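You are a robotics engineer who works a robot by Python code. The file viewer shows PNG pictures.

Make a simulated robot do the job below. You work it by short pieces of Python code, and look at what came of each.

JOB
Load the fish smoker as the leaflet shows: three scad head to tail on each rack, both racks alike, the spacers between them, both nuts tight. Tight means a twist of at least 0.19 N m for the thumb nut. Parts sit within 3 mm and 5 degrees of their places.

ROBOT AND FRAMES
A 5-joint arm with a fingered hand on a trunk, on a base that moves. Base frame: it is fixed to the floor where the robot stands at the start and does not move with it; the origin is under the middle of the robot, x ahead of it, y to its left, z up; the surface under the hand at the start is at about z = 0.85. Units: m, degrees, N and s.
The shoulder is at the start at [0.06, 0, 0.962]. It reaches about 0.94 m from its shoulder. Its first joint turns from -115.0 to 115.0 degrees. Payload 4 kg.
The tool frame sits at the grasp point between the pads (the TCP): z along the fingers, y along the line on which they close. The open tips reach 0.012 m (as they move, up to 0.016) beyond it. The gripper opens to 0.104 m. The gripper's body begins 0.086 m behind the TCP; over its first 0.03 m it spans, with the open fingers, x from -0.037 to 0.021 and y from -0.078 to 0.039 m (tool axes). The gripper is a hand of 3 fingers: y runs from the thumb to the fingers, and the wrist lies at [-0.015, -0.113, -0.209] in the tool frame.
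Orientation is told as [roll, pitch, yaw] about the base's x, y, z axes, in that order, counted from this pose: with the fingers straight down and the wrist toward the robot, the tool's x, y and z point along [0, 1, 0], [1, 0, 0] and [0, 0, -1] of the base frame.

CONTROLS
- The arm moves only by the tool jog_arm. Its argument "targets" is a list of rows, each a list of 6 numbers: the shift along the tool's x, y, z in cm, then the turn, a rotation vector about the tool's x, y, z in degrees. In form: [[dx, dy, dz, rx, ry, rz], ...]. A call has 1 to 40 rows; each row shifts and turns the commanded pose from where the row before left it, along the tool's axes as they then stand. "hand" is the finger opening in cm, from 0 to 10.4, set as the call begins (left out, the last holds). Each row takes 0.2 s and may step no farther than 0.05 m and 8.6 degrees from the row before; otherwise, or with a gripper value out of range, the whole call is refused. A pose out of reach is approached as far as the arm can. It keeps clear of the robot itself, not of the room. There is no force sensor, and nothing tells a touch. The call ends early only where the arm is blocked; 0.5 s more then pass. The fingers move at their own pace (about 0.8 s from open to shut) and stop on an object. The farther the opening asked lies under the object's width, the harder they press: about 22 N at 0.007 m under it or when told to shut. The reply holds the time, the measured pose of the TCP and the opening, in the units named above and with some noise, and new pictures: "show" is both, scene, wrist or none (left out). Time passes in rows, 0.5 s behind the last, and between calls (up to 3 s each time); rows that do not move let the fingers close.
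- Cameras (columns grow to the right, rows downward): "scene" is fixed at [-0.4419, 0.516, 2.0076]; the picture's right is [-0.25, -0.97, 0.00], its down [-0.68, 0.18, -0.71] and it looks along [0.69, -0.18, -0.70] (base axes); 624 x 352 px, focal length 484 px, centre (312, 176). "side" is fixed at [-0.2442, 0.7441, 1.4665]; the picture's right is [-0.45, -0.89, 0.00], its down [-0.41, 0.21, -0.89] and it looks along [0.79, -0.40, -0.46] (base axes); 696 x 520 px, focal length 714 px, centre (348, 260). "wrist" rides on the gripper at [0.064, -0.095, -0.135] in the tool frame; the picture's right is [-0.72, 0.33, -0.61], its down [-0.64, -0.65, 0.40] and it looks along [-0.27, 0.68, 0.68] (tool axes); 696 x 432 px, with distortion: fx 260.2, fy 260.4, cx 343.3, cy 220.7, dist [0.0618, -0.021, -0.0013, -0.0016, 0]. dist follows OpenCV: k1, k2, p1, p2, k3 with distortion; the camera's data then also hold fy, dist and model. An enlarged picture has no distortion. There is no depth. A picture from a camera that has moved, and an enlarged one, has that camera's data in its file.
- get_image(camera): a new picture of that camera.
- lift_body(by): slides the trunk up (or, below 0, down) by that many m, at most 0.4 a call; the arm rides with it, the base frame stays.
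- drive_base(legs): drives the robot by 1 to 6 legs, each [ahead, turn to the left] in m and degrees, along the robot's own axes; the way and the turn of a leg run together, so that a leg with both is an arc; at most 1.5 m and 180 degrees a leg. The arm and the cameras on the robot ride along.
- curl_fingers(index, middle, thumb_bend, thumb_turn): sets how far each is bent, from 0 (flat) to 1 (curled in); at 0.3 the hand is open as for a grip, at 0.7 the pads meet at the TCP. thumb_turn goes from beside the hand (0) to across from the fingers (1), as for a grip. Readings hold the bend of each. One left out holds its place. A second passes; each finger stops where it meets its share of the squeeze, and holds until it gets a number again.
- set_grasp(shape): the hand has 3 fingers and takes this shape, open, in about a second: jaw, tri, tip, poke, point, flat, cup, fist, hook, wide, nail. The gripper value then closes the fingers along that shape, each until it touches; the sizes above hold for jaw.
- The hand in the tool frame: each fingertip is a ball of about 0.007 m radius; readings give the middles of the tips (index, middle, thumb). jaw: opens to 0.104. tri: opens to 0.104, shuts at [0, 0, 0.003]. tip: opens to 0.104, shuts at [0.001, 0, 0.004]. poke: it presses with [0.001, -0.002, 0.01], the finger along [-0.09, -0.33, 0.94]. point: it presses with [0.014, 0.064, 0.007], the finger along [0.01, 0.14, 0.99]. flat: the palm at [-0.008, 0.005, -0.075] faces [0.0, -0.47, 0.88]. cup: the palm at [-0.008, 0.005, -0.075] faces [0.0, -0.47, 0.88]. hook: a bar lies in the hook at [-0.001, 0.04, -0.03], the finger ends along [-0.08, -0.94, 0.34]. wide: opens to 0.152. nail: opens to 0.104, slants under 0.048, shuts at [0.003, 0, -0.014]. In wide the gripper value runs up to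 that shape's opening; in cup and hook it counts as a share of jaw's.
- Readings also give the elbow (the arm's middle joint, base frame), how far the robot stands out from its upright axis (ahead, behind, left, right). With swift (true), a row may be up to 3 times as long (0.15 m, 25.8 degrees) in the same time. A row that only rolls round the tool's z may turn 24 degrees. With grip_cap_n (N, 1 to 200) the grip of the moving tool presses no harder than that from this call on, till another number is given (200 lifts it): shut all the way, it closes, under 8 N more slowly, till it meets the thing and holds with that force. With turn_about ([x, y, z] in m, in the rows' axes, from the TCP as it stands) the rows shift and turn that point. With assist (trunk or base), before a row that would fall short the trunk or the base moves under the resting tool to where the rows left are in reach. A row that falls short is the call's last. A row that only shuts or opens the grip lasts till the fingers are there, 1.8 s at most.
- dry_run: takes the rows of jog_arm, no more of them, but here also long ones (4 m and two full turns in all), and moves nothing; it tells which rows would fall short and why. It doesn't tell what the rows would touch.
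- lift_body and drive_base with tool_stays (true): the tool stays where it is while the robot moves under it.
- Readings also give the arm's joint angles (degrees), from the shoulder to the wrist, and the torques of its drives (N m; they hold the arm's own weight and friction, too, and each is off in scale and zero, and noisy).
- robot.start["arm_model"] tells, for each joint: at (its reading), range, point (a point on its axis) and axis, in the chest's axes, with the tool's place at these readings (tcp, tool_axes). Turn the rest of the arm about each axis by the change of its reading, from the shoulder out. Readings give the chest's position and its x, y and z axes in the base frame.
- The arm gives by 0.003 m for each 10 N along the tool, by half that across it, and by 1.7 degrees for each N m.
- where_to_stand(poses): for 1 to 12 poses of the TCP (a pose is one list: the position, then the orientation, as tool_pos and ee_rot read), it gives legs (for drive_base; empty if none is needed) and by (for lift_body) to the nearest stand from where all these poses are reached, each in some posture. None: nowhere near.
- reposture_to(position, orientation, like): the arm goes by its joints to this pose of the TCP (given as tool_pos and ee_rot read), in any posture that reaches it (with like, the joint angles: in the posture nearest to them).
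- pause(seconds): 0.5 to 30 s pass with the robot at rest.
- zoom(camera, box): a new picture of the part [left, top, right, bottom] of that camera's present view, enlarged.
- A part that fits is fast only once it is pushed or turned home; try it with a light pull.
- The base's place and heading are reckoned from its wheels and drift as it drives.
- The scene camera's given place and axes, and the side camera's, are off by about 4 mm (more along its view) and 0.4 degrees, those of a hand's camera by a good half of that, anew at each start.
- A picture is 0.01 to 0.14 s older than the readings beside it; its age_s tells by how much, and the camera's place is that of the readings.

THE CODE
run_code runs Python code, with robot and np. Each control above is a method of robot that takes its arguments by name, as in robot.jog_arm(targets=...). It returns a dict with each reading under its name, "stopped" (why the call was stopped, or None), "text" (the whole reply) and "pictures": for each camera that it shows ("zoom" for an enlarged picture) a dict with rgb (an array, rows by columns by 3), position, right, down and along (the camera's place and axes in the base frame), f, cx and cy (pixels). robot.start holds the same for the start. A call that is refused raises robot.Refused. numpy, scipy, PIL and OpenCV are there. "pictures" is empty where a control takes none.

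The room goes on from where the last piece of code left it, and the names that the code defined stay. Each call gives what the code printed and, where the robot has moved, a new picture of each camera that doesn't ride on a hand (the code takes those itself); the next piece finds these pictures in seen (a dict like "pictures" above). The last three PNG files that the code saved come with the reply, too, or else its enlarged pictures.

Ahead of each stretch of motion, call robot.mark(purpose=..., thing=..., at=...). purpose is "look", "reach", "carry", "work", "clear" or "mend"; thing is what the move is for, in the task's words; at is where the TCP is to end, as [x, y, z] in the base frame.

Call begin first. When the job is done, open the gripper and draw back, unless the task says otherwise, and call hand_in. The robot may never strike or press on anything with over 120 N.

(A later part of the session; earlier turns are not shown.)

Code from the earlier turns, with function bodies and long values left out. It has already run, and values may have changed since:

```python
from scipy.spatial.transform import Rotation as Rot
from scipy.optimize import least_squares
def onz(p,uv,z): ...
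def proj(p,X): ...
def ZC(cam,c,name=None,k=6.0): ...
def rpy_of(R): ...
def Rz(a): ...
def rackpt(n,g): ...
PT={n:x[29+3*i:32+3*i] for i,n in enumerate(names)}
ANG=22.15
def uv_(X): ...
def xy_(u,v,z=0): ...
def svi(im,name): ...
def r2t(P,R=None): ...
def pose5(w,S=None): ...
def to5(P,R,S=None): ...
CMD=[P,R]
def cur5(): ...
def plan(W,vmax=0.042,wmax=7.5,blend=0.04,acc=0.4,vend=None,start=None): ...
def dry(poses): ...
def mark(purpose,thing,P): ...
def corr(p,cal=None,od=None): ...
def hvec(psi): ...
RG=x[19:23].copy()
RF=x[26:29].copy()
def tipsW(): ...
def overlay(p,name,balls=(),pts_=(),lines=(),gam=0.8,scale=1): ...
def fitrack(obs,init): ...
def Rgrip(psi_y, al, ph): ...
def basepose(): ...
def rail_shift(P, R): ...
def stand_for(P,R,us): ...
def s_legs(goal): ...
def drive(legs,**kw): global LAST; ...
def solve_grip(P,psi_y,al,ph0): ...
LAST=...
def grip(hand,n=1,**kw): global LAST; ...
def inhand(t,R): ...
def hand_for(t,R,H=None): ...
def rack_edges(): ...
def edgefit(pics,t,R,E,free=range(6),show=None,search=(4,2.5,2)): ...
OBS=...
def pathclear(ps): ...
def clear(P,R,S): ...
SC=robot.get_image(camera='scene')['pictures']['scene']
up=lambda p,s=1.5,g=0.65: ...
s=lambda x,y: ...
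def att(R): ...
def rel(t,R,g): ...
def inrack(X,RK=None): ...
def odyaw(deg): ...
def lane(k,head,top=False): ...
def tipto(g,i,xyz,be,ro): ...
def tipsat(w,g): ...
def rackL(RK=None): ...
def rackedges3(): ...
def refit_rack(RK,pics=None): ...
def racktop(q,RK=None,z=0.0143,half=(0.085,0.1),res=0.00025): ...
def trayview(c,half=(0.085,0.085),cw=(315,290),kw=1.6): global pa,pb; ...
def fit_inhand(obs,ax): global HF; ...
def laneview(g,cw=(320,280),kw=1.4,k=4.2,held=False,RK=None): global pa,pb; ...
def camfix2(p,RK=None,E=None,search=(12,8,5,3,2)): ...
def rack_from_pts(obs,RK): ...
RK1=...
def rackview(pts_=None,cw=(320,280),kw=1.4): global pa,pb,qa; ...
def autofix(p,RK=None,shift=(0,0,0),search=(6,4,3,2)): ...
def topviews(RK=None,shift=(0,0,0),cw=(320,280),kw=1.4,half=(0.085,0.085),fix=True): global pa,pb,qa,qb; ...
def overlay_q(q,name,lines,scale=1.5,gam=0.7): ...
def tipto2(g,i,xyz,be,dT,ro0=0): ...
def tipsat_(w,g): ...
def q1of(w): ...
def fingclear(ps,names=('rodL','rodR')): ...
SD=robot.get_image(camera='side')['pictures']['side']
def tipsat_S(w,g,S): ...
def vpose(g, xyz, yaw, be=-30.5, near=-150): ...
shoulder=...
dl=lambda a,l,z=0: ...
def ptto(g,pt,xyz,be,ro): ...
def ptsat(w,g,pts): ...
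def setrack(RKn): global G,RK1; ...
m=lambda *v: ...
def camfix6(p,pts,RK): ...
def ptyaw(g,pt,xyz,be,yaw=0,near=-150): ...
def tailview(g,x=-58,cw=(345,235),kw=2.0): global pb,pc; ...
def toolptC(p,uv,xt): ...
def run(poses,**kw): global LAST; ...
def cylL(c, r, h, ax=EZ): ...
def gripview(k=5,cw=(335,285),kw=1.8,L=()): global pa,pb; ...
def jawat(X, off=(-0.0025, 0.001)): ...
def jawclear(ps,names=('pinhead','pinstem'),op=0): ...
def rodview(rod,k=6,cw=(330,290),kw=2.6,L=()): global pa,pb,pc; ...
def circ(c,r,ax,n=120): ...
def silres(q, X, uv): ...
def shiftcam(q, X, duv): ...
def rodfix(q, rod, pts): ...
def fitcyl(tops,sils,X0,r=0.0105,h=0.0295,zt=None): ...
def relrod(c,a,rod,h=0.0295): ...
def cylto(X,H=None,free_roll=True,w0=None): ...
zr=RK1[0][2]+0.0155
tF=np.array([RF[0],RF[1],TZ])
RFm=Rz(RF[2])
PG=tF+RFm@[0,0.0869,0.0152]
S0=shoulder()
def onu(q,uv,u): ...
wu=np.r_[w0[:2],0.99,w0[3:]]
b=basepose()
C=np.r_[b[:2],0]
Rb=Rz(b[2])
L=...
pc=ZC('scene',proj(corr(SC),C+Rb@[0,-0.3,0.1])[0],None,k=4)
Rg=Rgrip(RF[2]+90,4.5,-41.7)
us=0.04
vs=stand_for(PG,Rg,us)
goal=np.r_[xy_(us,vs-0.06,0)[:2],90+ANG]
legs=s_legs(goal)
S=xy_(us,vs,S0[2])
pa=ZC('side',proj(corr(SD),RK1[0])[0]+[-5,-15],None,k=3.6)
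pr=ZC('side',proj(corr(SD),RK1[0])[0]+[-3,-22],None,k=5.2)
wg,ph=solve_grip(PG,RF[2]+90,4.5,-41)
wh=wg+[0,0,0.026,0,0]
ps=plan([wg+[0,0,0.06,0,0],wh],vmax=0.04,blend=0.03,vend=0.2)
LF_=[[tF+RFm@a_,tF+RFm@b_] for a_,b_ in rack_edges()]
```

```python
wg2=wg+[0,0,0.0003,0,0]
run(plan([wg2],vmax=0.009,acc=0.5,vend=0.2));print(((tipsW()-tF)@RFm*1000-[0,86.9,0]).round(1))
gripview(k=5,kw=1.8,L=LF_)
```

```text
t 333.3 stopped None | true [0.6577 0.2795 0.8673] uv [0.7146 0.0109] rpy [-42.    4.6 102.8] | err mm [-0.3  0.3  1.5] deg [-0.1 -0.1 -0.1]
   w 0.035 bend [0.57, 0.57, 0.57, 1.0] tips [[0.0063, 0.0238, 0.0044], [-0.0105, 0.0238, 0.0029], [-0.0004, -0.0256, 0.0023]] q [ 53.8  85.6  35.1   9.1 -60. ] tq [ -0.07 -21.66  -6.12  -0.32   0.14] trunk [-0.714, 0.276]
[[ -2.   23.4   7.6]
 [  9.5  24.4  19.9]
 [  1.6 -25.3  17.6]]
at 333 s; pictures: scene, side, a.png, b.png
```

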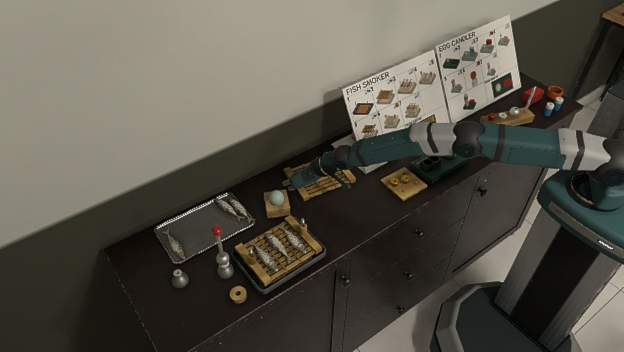

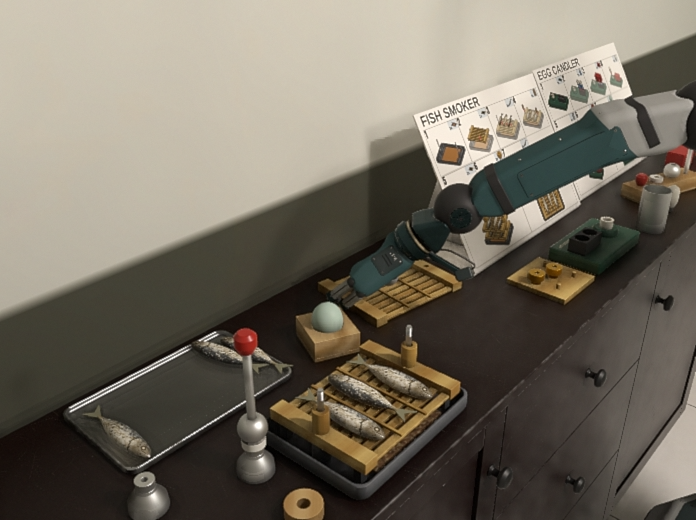

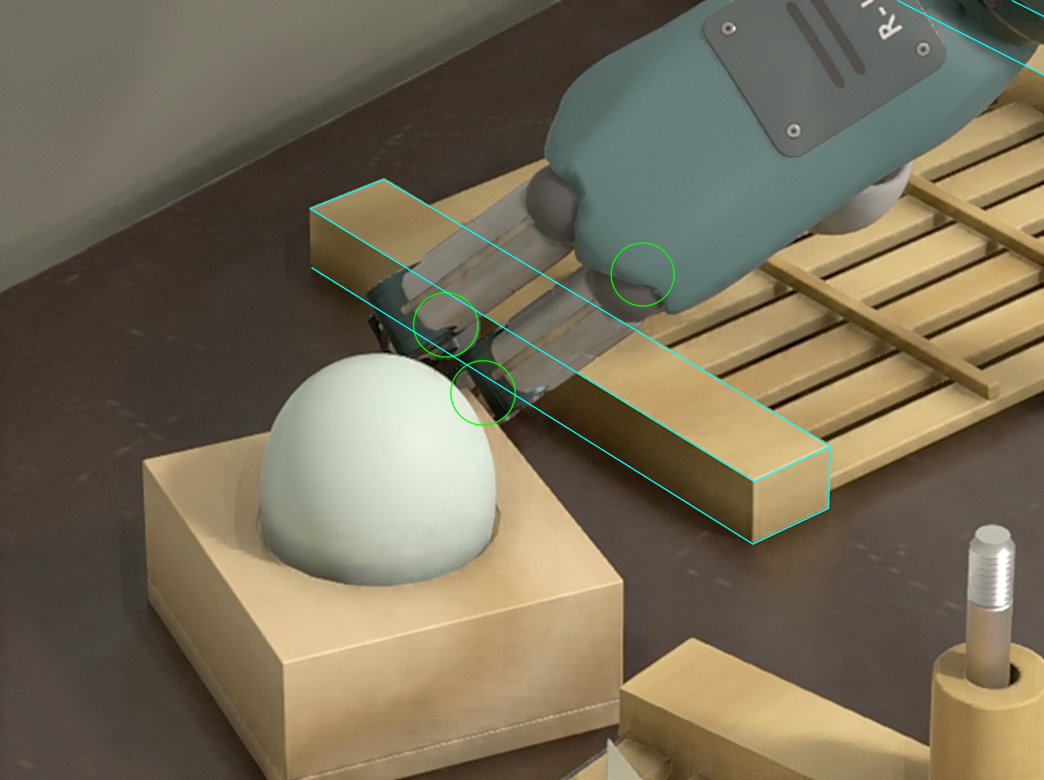

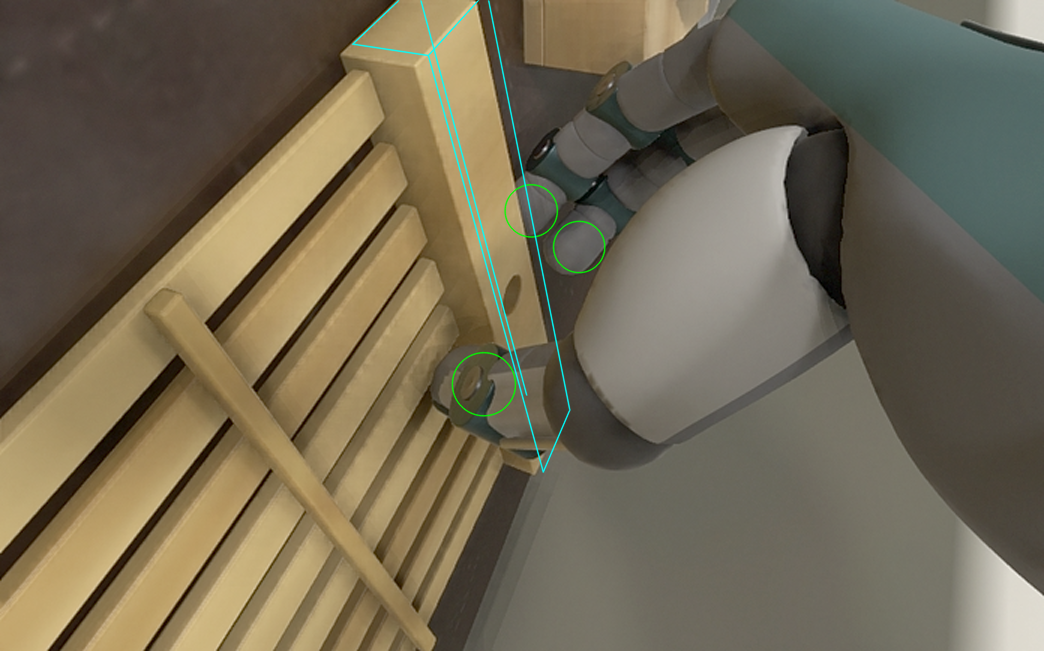

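```python
wg3,ph=solve_grip(PG+[0,0,-0.0003],RF[2]+90,1.5,-42);P,R=pose5(wg3);print(ph,clear(P,R,shoulder()),((P+np.array(LAST['fingertips'])@R.T-tF)@RFm*1000-[0,86.9,0]).round(1))
ps=plan([wg3],wmax=2.5,acc=0.8)
if dry(ps):
    run(ps);grip(0,grip_cap_n=200);print(((tipsW()-tF)@RFm*1000-[0,86.9,0]).round(1))
    gripview(k=3.6,kw=1.5,L=LF_)
```

```text
-45.06703815772105 (0.039, 'palm', 'egg', 'D', 0.676, 'q6', 6) [[ -1.3  23.6   6.7]
 [  9.5  23.9  19.7]
 [  1.9 -25.6  14.2]]
3 rows: every row is in reach
t 334.4 stopped None | true [0.6575 0.2794 0.8656] uv [0.7144 0.0109] rpy [-45.    1.4 102.7] | err mm [-0.5  0.1  0.4] deg [ 0.1  0.1 -0.1]
   w 0.0349 bend [0.57, 0.57, 0.56, 1.0] tips [[0.0063, 0.0238, 0.0044], [-0.0105, 0.0238, 0.0029], [-0.0004, -0.0256, 0.0023]] q [ 53.7  83.5  41.9  -0.1 -60.1] tq [ -0.01 -21.11  -4.86  -0.31   0.13] trunk [-0.714, 0.276]
t 335.7 stopped None | true [0.6576 0.279  0.8654] uv [0.7142 0.0105] rpy [-44.9   1.5 102.8] | err mm [-0.5 -0.3  0.2] deg [-0.   0.2 -0.1]
   w 0.0184 bend [0.63, 0.65, 0.62, 1.0] tips [[0.0054, 0.0158, 0.0033], [-0.0112, 0.014, 0.0038], [-0.0006, -0.017, 0.0032]] q [ 53.8  83.5  41.9   0.1 -60.2] tq [  0.81 -20.93  -5.06  -0.33   0.14] trunk [-0.714, 0.276]
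[[ -2.   15.5   8.5]
 [ 10.1  14.   19.9]
 [  2.1 -17.2  13.7]]
at 336 s; pictures: scene, side, a.png, b.png
```

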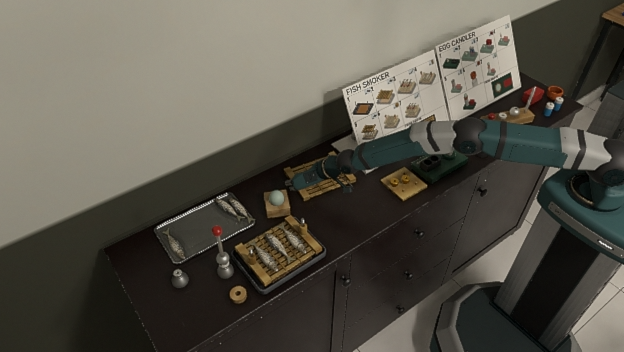

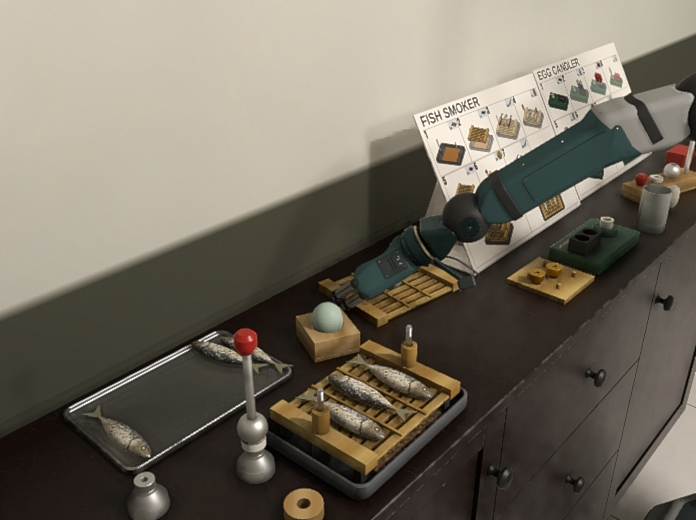

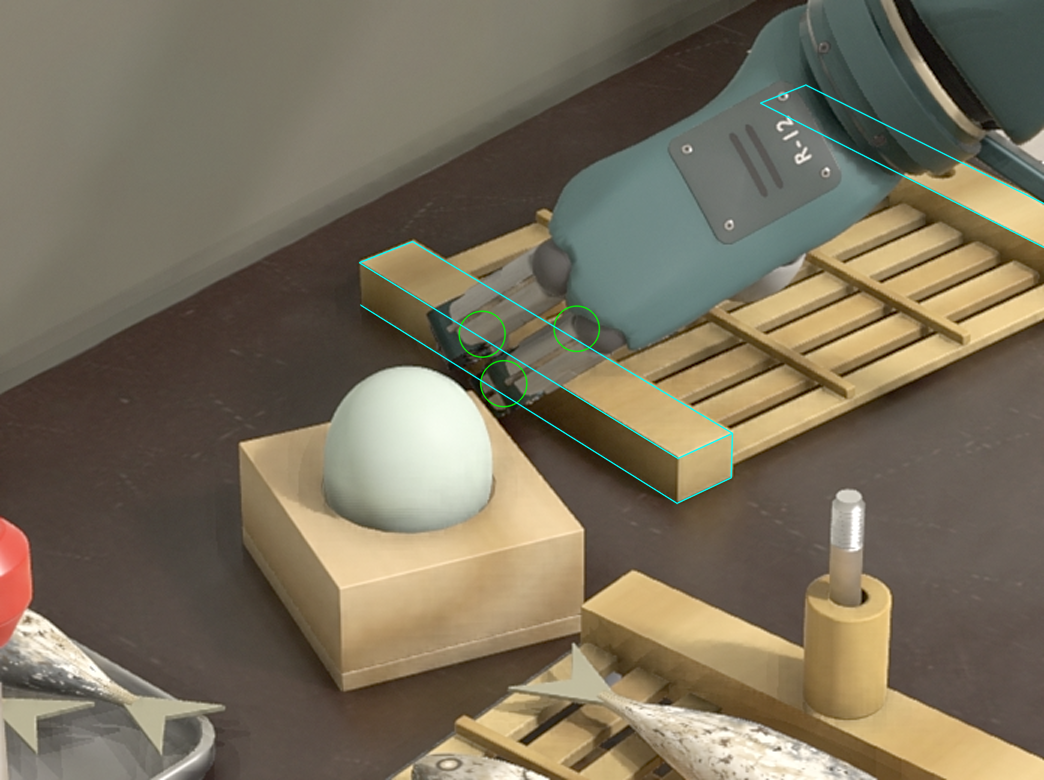

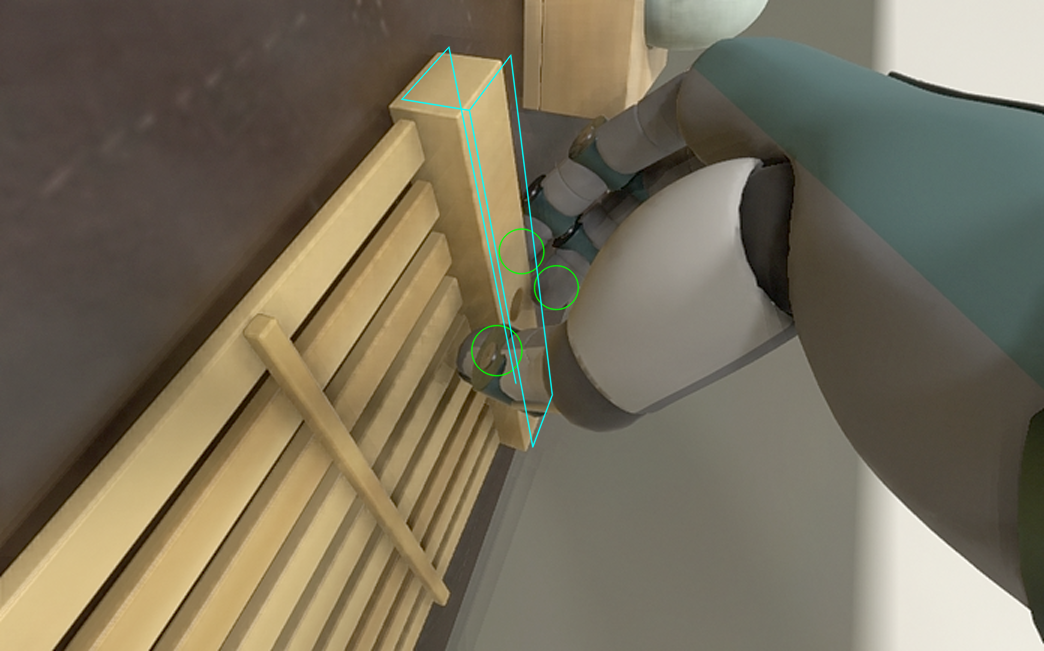

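```python
HOLD=inhand(tF,RFm);w0=cur5();w1=w0+[0,0,0.045,0,0]
mark('carry','second rack',np.r_[PT['rodL'][:2],0.941])
run(plan([w1],vmax=0.012,acc=0.15))
def heldrack():
    Pc,Rc_=r2t(*CMD);return Pc+Rc_@HOLD[0],Rc_@HOLD[1]
t,R=heldrack();pa=ZC('side',proj(corr(SD),t)[0],None,k=4);overlay(pa,'a.png',lines=rackL((t,R)),scale=1.5)
pc=ZC('scene',proj(corr(SC),t)[0],None,k=6);overlay(pc,'c.png',lines=rackL((t,R)),scale=1.5)
pb=ZC('wrist',(280,290),None,k=1.2);overlay(pb,'b.png',lines=rackL((t,R)),scale=1.5)
```

```text
t 338.0 stopped None | true [0.6559 0.2801 0.909 ] uv [0.7131 0.0122] rpy [-44.9   1.5 102.7] | err mm [-2.2  0.9 -1.2] deg [-0.   0.2 -0.2]
   w 0.0165 bend [0.64, 0.66, 0.63, 1.0] tips [[0.0049, 0.0159, 0.0039], [-0.0104, 0.0127, 0.0031], [-0.0002, -0.0157, 0.0021]] q [ 53.7  76.7  48.    0.7 -60. ] tq [  0.31 -23.29  -6.83  -0.68   0.1 ] trunk [-0.714, 0.276]
at 338 s; pictures: scene, side, a.png, c.png, b.png
```

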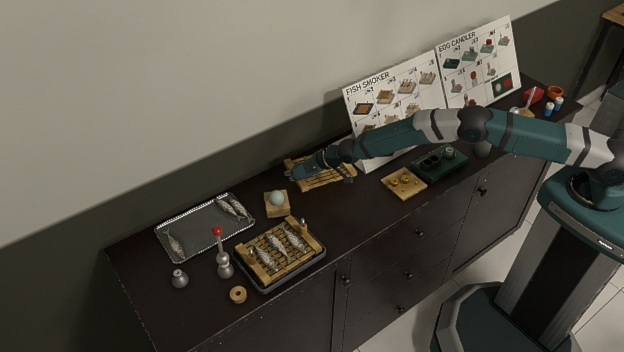

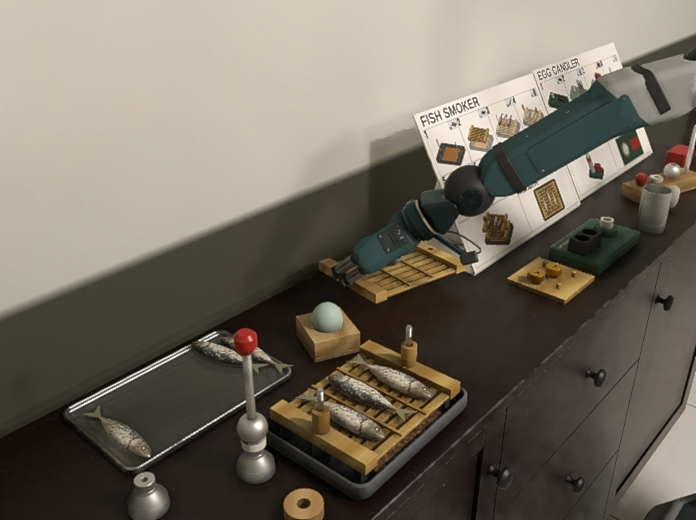

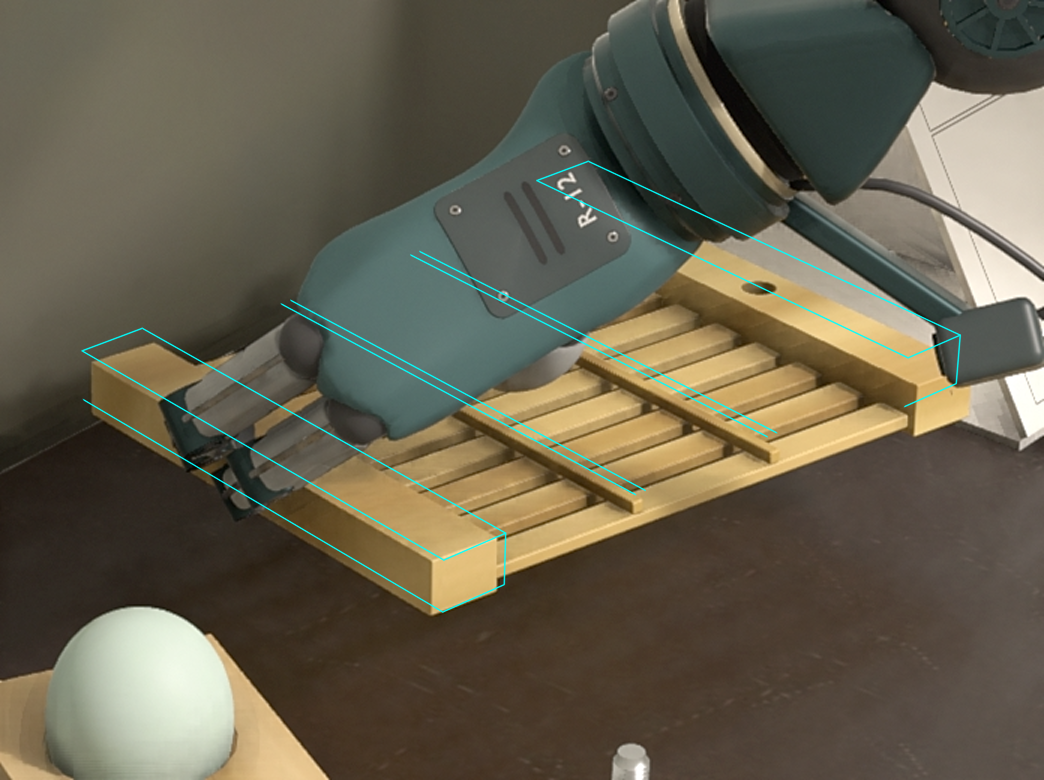

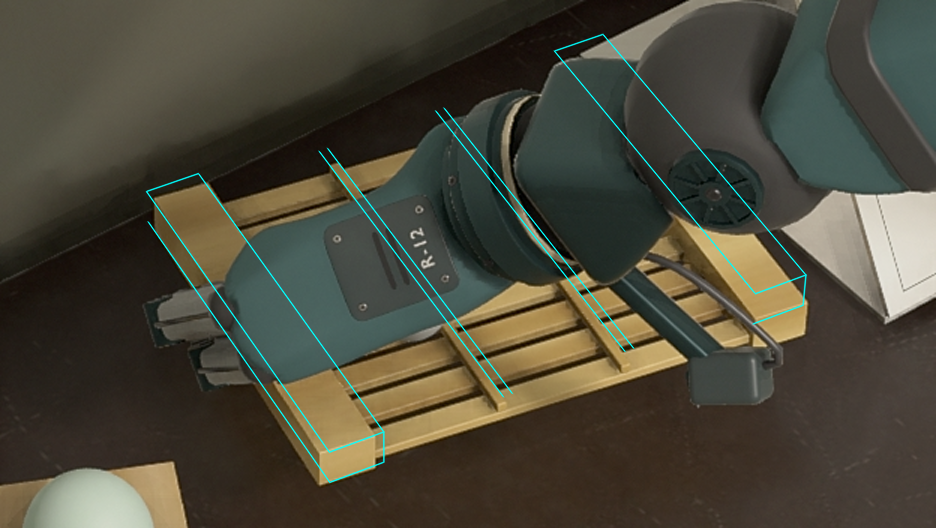

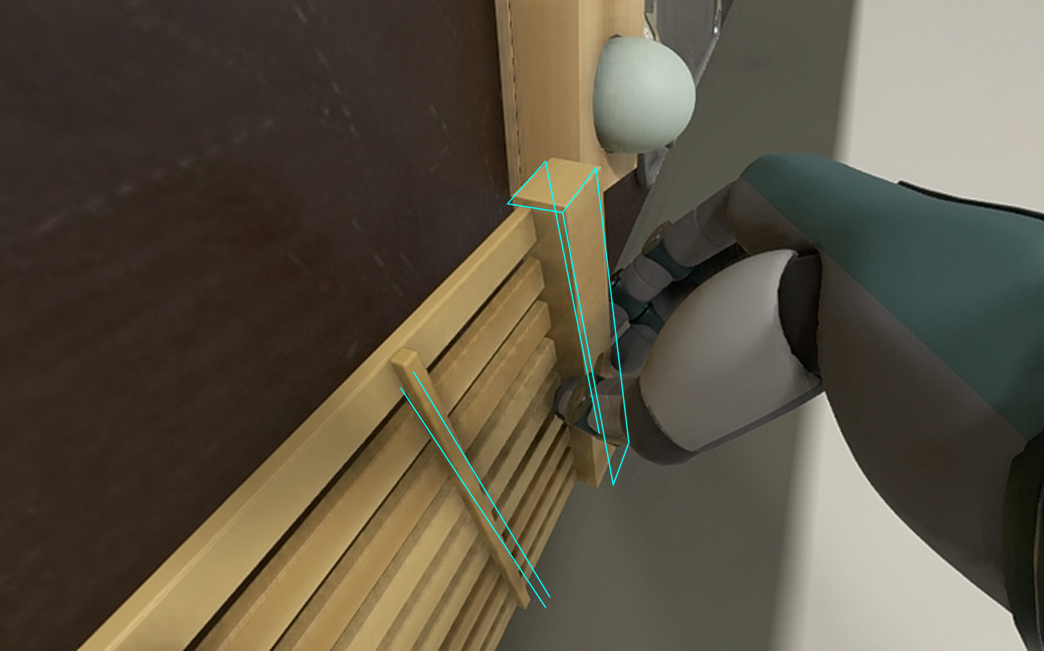

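```python
obs=[('Lfl',pa,s(91,361)),('Lfr',pa,s(152,343)),('Lnl',pa,s(431,560)),('Lnr',pa,s(496,538)),('Lnl0',pa,s(431,614)),('Lnr0',pa,s(496,589)),('Rh',pa,s(759,288)),('Rnl',pa,s(916,391)),('Rnl0',pa,s(916,435)),('Lfl0',pa,s(92,413)),
('Lfl',pc,s(155,201)),('Lnl',pc,s(319,455)),('Lnr',pc,s(375,437)),('Lnl0',pc,s(320,485)),('Rnr',pc,s(806,307)),('Rnr0',pc,s(806,334))]
t,R=fitrack(obs,np.r_[t,RF[2]]);t,R=edgefit([pa,pc],t,R,rack_edges(),search=(3,2))
HOLD=inhand(t,R);print(HOLD)
overlay(pa,'a.png',lines=rackL((t,R)),scale=1.5)
pr=ZC('side',proj(corr(SD),PT['rodL'])[0]+[0,8],None,k=6);pr2=ZC('side',proj(corr(SD),PT['rodR'])[0]+[0,8],None,k=6)
svi(np.hstack([up(pr)[:,300:750],up(pr2)[:,300:750]]),'b.png')
d=PT['rodL']-PT['rodR'];yawS=np.degrees(np.arctan2(d[1],d[0]))-90;tS=np.r_[(PT['rodL']+PT['rodR'])[:2]/2,zr+0.03]
P,Rh=hand_for(tS,Rz(yawS));print(yawS,uv_(P),rail_shift(P,Rh),rpy_of(Rh))
```

```text
rack [ 0.6715  0.1947  0.8906 10.2202  1.9023  2.2076] (yaw, left-up, far-down) res [-0.1  0.9  0.7  0.2  0.8  0.5  0.6 -0.3  0.1  0.2 -0.4  1.2 -0.1  1.1  1.5 -2.7 -0.9  1.4 -0.1 -0.6 -0.8 -1.7 -0.2 -1.  -0.3 -0.3 -0.9  0.3  1.  -1.7 -1.2
  1.3]
  Lh [0.6569 0.2798 0.9089] Rh [0.6875 0.1088 0.9031]
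edges 340 median 0.25 t [0.672  0.1946 0.8907] yaw,far-down,left-up [10.23  2.05  1.7 ]
(array([ 0.0191, -0.0851,  0.0117]), array([[-0.679 , -0.0721, -0.7306],
       [-0.0441,  0.9974, -0.0575],
       [ 0.7328, -0.0068, -0.6804]]))
22.569738309423073 [0.5098 0.3045 0.9427] (np.float64(0.29541786888948723), np.float64(0.5039794063424258)) [-47.0379   3.2946 115.1014]
at 338 s; pictures: a.png, b.png
```

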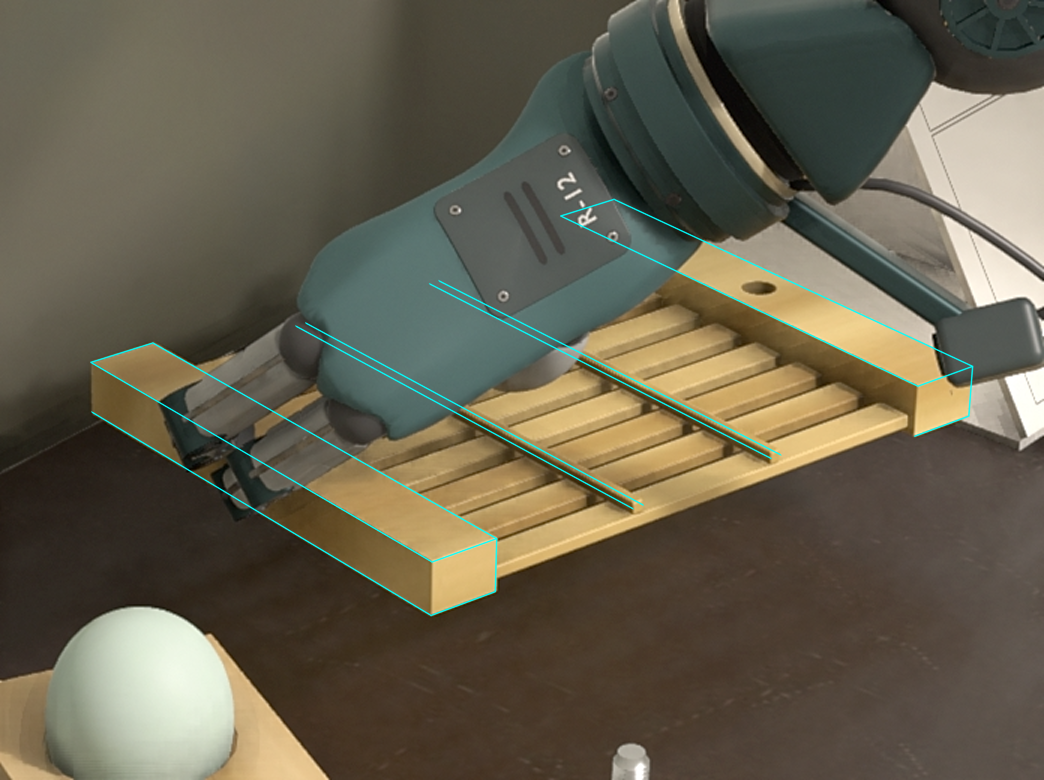

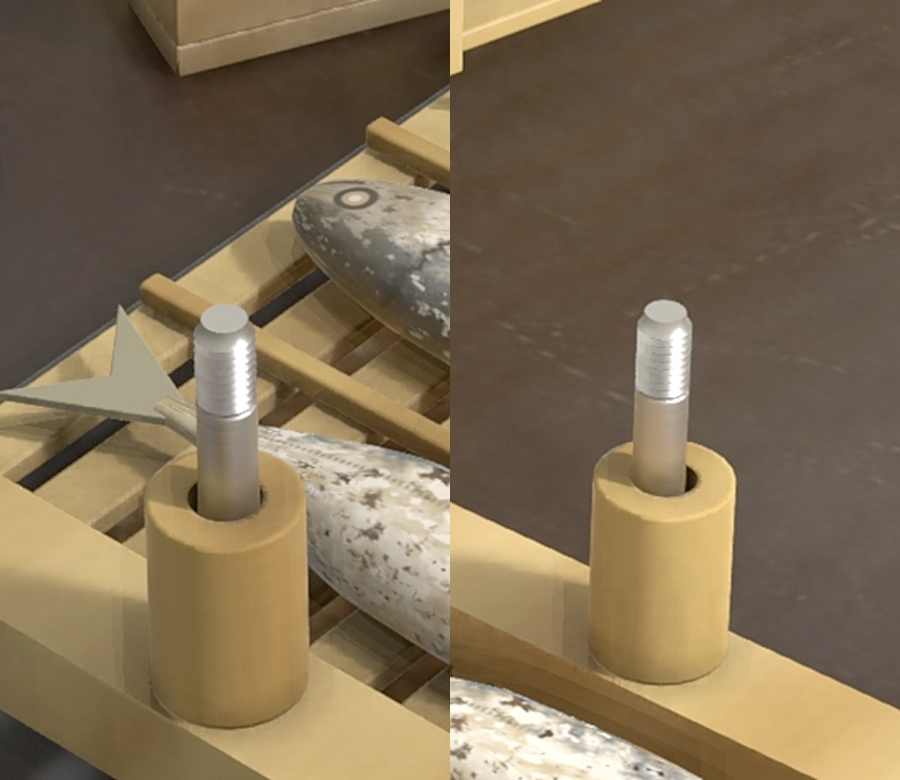

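```python
for k,p,uv in (('rodL',pr,s(524,319)),('rodR',pr2,s(515,312))):
    X=onz(corr(p),uv,0.9549);print(k,(1000*uv_(X-PT[k])).round(1));PT[k]=X;OBS[k]=(np.r_[X[:2],0.895],np.r_[X[:2],0.951],0.004)
d=PT['rodL']-PT['rodR'];print(np.linalg.norm(d));yawS=np.degrees(np.arctan2(d[1],d[0]))-90;CS=(PT['rodL']+PT['rodR'])/2;print(yawS,inrack(CS))
P,Rh=hand_for(np.r_[CS[:2],0.973],Rz(yawS));D,_=rail_shift(P,Rh);hb=hvec(basepose()[2]);print(D)
wpre=to5(P-D*hb,Rh);print(wpre,np.degrees(Rot.from_matrix(pose5(wpre)[1]@Rh.T).as_rotvec()))
w0=cur5();ps=plan([w0+(wpre-w0)*[0.3,0.3,0.85,0.3,0.3],wpre],vmax=0.025,wmax=4,blend=0.04,acc=0.2,vend=0.2);pathclear(ps)
print(clear(P,Rh,shoulder()+D*hb),uv_(np.r_[basepose()[:2],0]+D*hb))
if dry(ps):
    run(ps);drive([[round(float(D),4),0]])
    t,R=heldrack();pa=ZC('side',proj(corr(SD),t)[0]+[0,12],None,k=3.4);overlay(pa,'a.png',lines=rackL((t,R)),pts_=[PT['rodL'],PT['rodR']],scale=1.5)
    pc=ZC('scene',proj(corr(SC),t)[0],None,k=5);overlay(pc,'c.png',lines=rackL((t,R)),scale=1.5)
    pb=ZC('wrist',(280,290),None,k=1.2);overlay(pb,'b.png',lines=rackL((t,R)),scale=1.5)
```

```text
rodL [ 0.3 -0.6 -0.3]
rodR [ 1.2 -0.   0.3]
0.17345329037910104
22.859196262714107 [ 0.8 -0.3 74.7]
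0.28975071780623834
[  0.4685   0.2063   0.99    54.6909 -63.5452] [ 0. -0. -0.]
clearance (0.067, 'palm', 'egg', 'D', 0.663, 'q6', 7) max D 0.663 q6 -14 7
(0.067, 'thumb', 'rodL', 'D', 0.501, 'q6', -14) [ 0.0371 -0.2355  0.    ]
14 rows: every row is in reach
t 341.1 stopped None | true [0.4666 0.2073 0.9901] uv [0.5104 0.016 ] rpy [-47.    3.1 115.3] | err mm [-1.9  1.   0.1] deg [ 0.2  0.1 -0.1]
   w 0.0165 bend [0.64, 0.65, 0.63, 1.0] tips [[0.0049, 0.0159, 0.0039], [-0.0104, 0.0127, 0.0031], [-0.0017, -0.0148, 0.002]] q [ 42.9  44.3 100.7 -19.8 -63.4] tq [  0.02 -18.02  -5.76  -0.79   0.08] trunk [-0.714, 0.276]
stopped None
base uv [ 0.0365 -0.2291] 90.65653128995359
t 343.6 stopped None | true [0.3498 0.4781 0.9889] uv [0.5042 0.3109] rpy [-47.    3.1 115.4] | err mm [-1.6 -1.  -0.7] deg [ 0.1 -0.  -0. ]
   w 0.0165 bend [0.64, 0.65, 0.63, 1.0] tips [[0.0049, 0.0159, 0.0039], [-0.0104, 0.0127, 0.0031], [-0.0022, -0.0151, 0.0021]] q [ 42.9  44.2 100.7 -19.7 -63.4] tq [  0.08 -17.86  -5.43  -0.85   0.06] trunk [-0.714, 0.276]
at 344 s; pictures: scene, side, a.png, c.png, b.png
```

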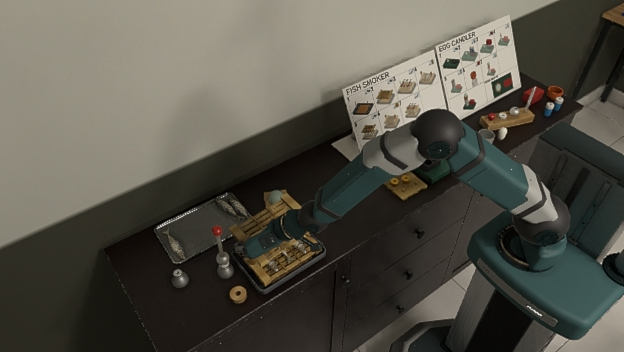

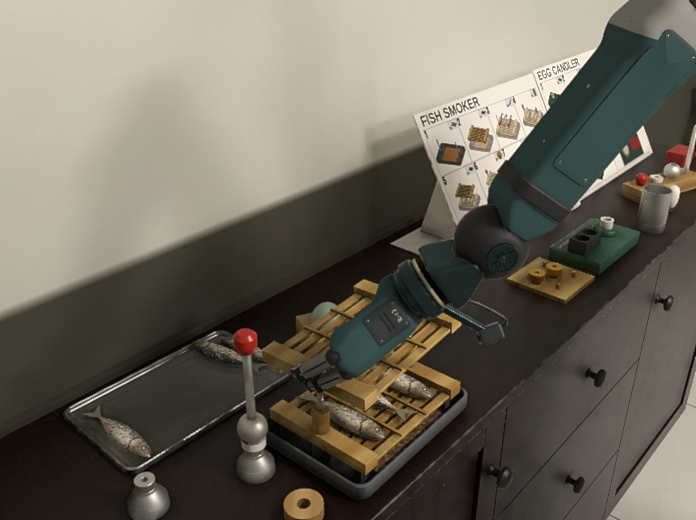

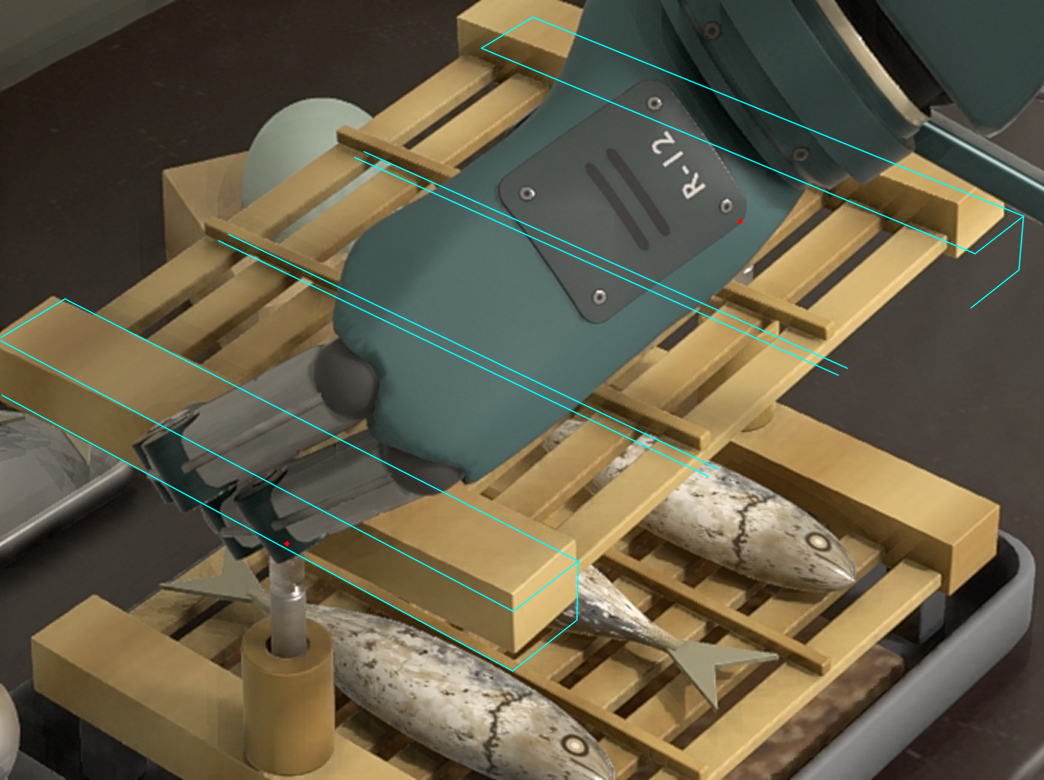

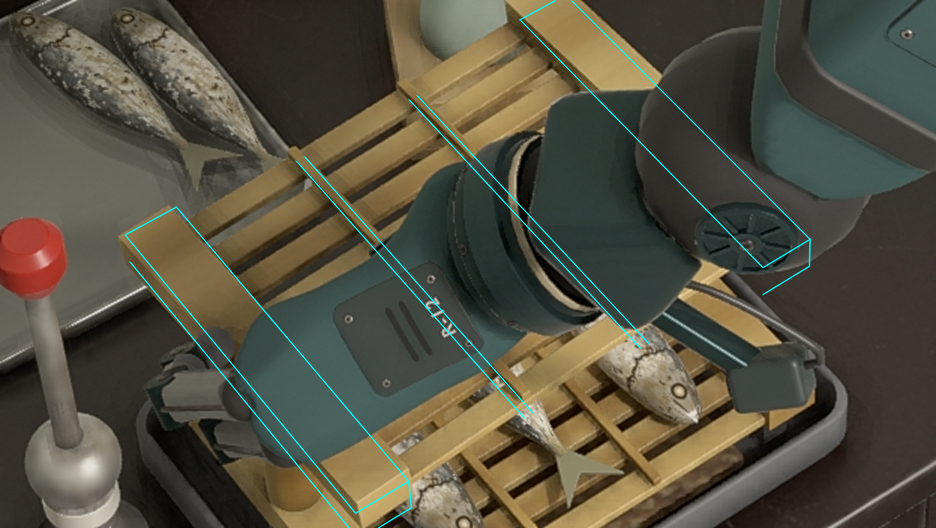

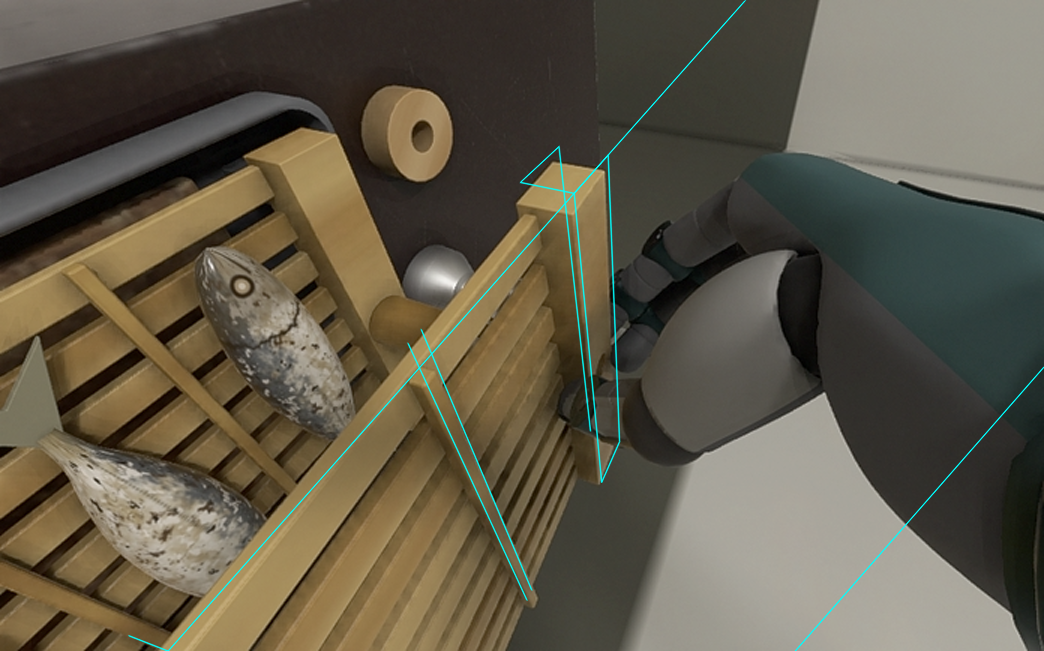

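```python
c0=proj(corr(SD),t)[0]
p1=ZC('side',c0+[-48,28],None,k=5);p2=ZC('side',c0+[45,-22],None,k=5)
svi(up(p1),'a.png');svi(up(p2),'b.png');pc=ZC('scene',proj(corr(SC),t)[0],None,k=4.2);svi(up(pc),'c.png')
```

```text
at 344 s; pictures: a.png, b.png, c.png
```

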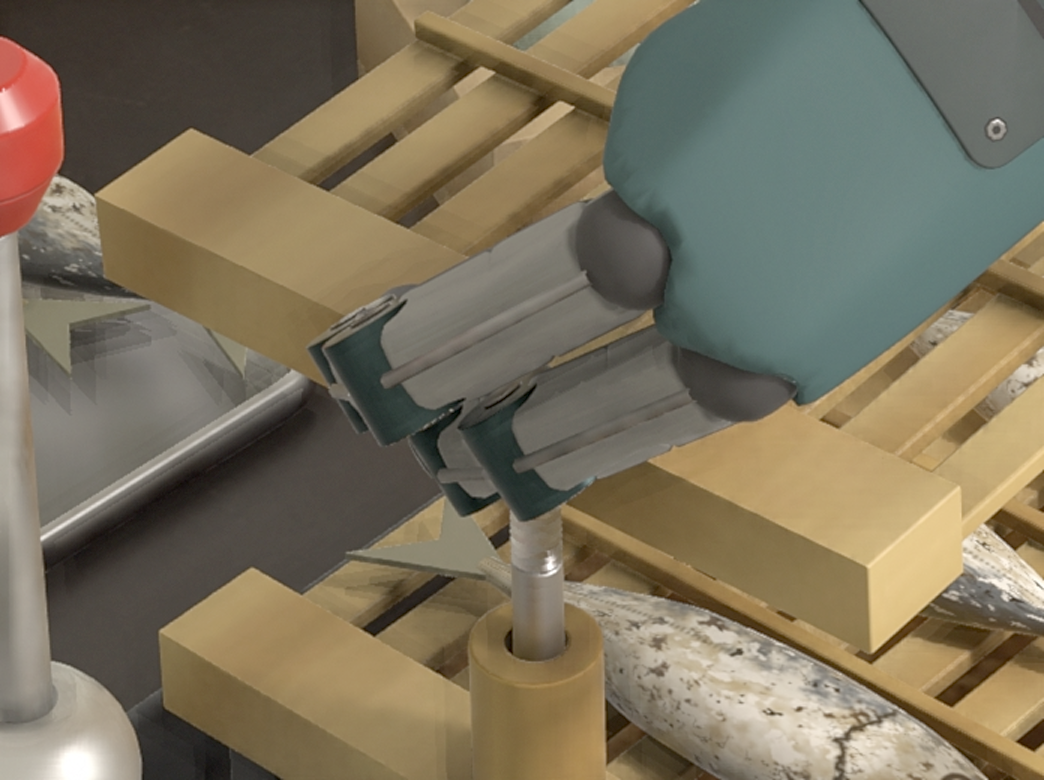

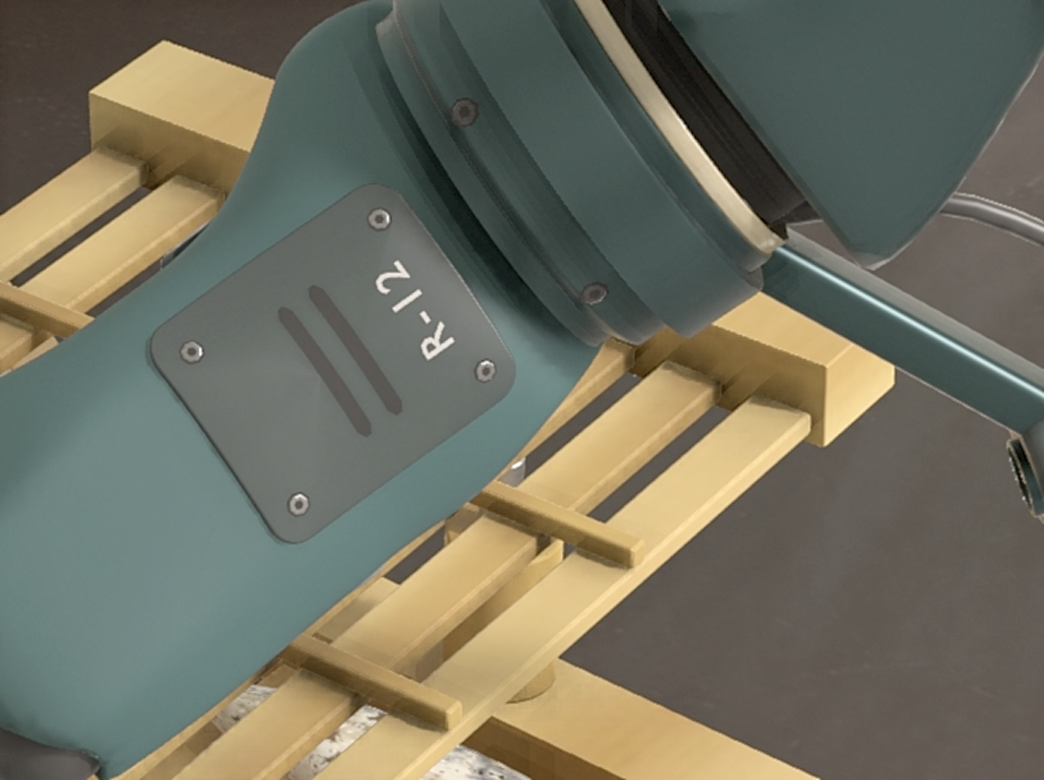

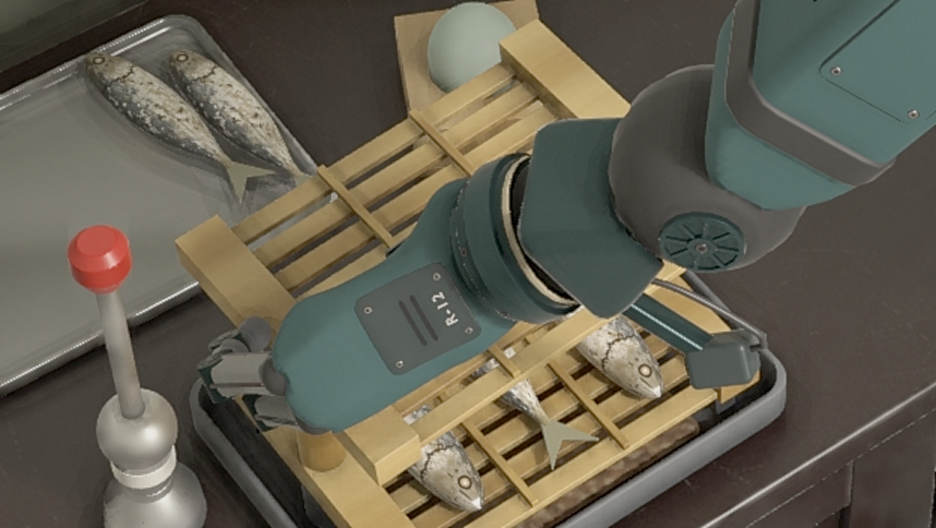

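```python
obs=[('Lfl',p1,s(95,196)),('Lfr',p1,s(190,128)),('Lfl0',p1,s(104,277)),('Lnl',p1,s(868,566)),('Lnr',p1,s(961,487)),('Lnl0',p1,s(870,654)),('Lnr0',p1,s(962,572)),('Rfl',p2,s(89,92)),('Rfr',p2,s(164,40)),('Rnl',p2,s(825,366)),('Rnl0',p2,s(822,446)),('Rnr0',p2,s(894,383)),
('Lfl',pc,s(175,240)),('Lfr',pc,s(217,215)),('Rfl',pc,s(498,42)),('Rfr',pc,s(537,19)),('Lnl',pc,s(375,464)),('Lnr',pc,s(419,435))]
t,R=fitrack(obs,np.r_[t,yawS]);t,R=edgefit([p1,p2,pc],t,R,rack_edges(),search=(3,2))
def holes(t,R):
    for nm,k in (('L','rodL'),('R','rodR')):
        print('  hole',nm,'bottom minus rod tip (u,v,z mm)',(1000*uv_(t+R@(rackpt(nm+'h',RG)*[1,1,0])-PT[k])).round(1))
holes(t,R);HOLD=inhand(t,R);print(HOLD)
P,Rh=hand_for(np.r_[CS[:2],0.961],Rz(yawS));print(rail_shift(P,Rh),rpy_of(Rh))
def rack5(z,H=None,wt=(1,1,1),up_=0):  # best 5-joint pose: holes over the rods first, level second
    H=H or HOLD
    def e(v):
        P,Rh=pose5(v);t,R=P+Rh@H[0],Rh@H[1];l,r=t+R@[0,0.0869,0],t+R@[0,-0.0869,0]
        return np.r_[3000*(l-PT['rodL'])[:2],3000*(r-PT['rodR'])[:2],3000*(min(l[2],r[2])-z),1000*(r[2]-l[2]-up_)*wt[0],100*R[2,0]*wt[1]]
    return least_squares(e,cur5(),x_scale=[1e-3]*3+[1,1]).x
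w=rack5(0.961);P,Rh=pose5(w);t2,R2=P+Rh@HOLD[0],Rh@HOLD[1];print(w,att(R2));holes(t2,R2)
```

```text
rack [ 0.3889  0.4     0.9774 24.3125 -2.6925  1.0855] (yaw, left-up, far-down) res [-0.9 -0.1 -0.3  1.   0.  -0.6 -0.4  1.  -1.  -0.2  0.9 -0.5  0.3 -0.3 -0.2 -0.  -0.9  0.5  1.2  0.1  1.7 -0.5 -0.6  0.6  0.  -0.3  0.  -0.8  0.8 -0.8 -0.
 -0.9  0.2 -0.  -0.2 -0.2]
  Lh [0.353  0.4799 0.9888] Rh [0.4246 0.3218 0.997 ]
edges 276 median 0.27 t [0.388  0.4005 0.9781] yaw,far-down,left-up [24.36  1.01 -2.58]
  hole L bottom minus rod tip (u,v,z mm) [-2.6  6.8 19.3]
  hole R bottom minus rod tip (u,v,z mm) [ 2.1  6.8 27.1]
(array([ 0.0123, -0.0859,  0.0107]), array([[-0.6686, -0.0188, -0.7434],
       [-0.0167,  0.9998, -0.0103],
       [ 0.7434,  0.0055, -0.6688]]))
(np.float64(0.005099947297029319), np.float64(0.488303697308694)) [-48.0222   0.5905 113.8164]
[  0.3563   0.4731   0.9768  57.1165 -61.6356] [22.9084  0.3797  0.1207]
  hole L bottom minus rod tip (u,v,z mm) [-0.1  0.1  6.5]
  hole R bottom minus rod tip (u,v,z mm) [ 0.1 -0.2  6.1]
at 344 s; pictures: none, as the robot has not moved
```

```python
w=rack5(0.960)
run(plan([w],vmax=0.007,wmax=2,acc=0.5))
def rackcheck(search=(8,5,3,2)):
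    global p1,p2,pc,HOLD
    t,R=heldrack();c0=proj(corr(SD),t)[0]
    p1=ZC('side',c0+[-48,28],None,k=5);p2=ZC('side',c0+[45,-22],None,k=5);pc=ZC('scene',proj(corr(SC),t)[0],None,k=4.2)
    t,R=edgefit([p1,p2,pc],t,R,rack_edges(),search=search);holes(t,R)
    overlay(p1,'a.png',lines=rackL((t,R)),pts_=[PT['rodL']],scale=1.5);overlay(p2,'b.png',lines=rackL((t,R)),pts_=[PT['rodR']],scale=1.5)
    return t,R
t,R=rackcheck()
```

```text
t 344.7 stopped None | true [0.3555 0.4722 0.9763] uv [0.5073 0.3033] rpy [-47.7   0.5 113.8] | err mm [-0.9 -0.9  0.5] deg [-0.  -0.1 -0.1]
   w 0.0165 bend [0.64, 0.65, 0.63, 1.0] tips [[0.0049, 0.0159, 0.0039], [-0.0104, 0.0127, 0.0031], [-0.0022, -0.0151, 0.0021]] q [ 43.5  45.8 102.6 -25.5 -61.7] tq [ -0.09 -17.94  -4.76  -0.96  -0.03] trunk [-0.714, 0.276]
edges 277 median 0.28 t [0.3908 0.3939 0.9604] yaw,far-down,left-up [22.79  0.31  0.04]
  hole L bottom minus rod tip (u,v,z mm) [-0.1 -0.2  5.5]
  hole R bottom minus rod tip (u,v,z mm) [-0.3 -0.5  5.4]
at 345 s; pictures: scene, side, a.png, b.png
```

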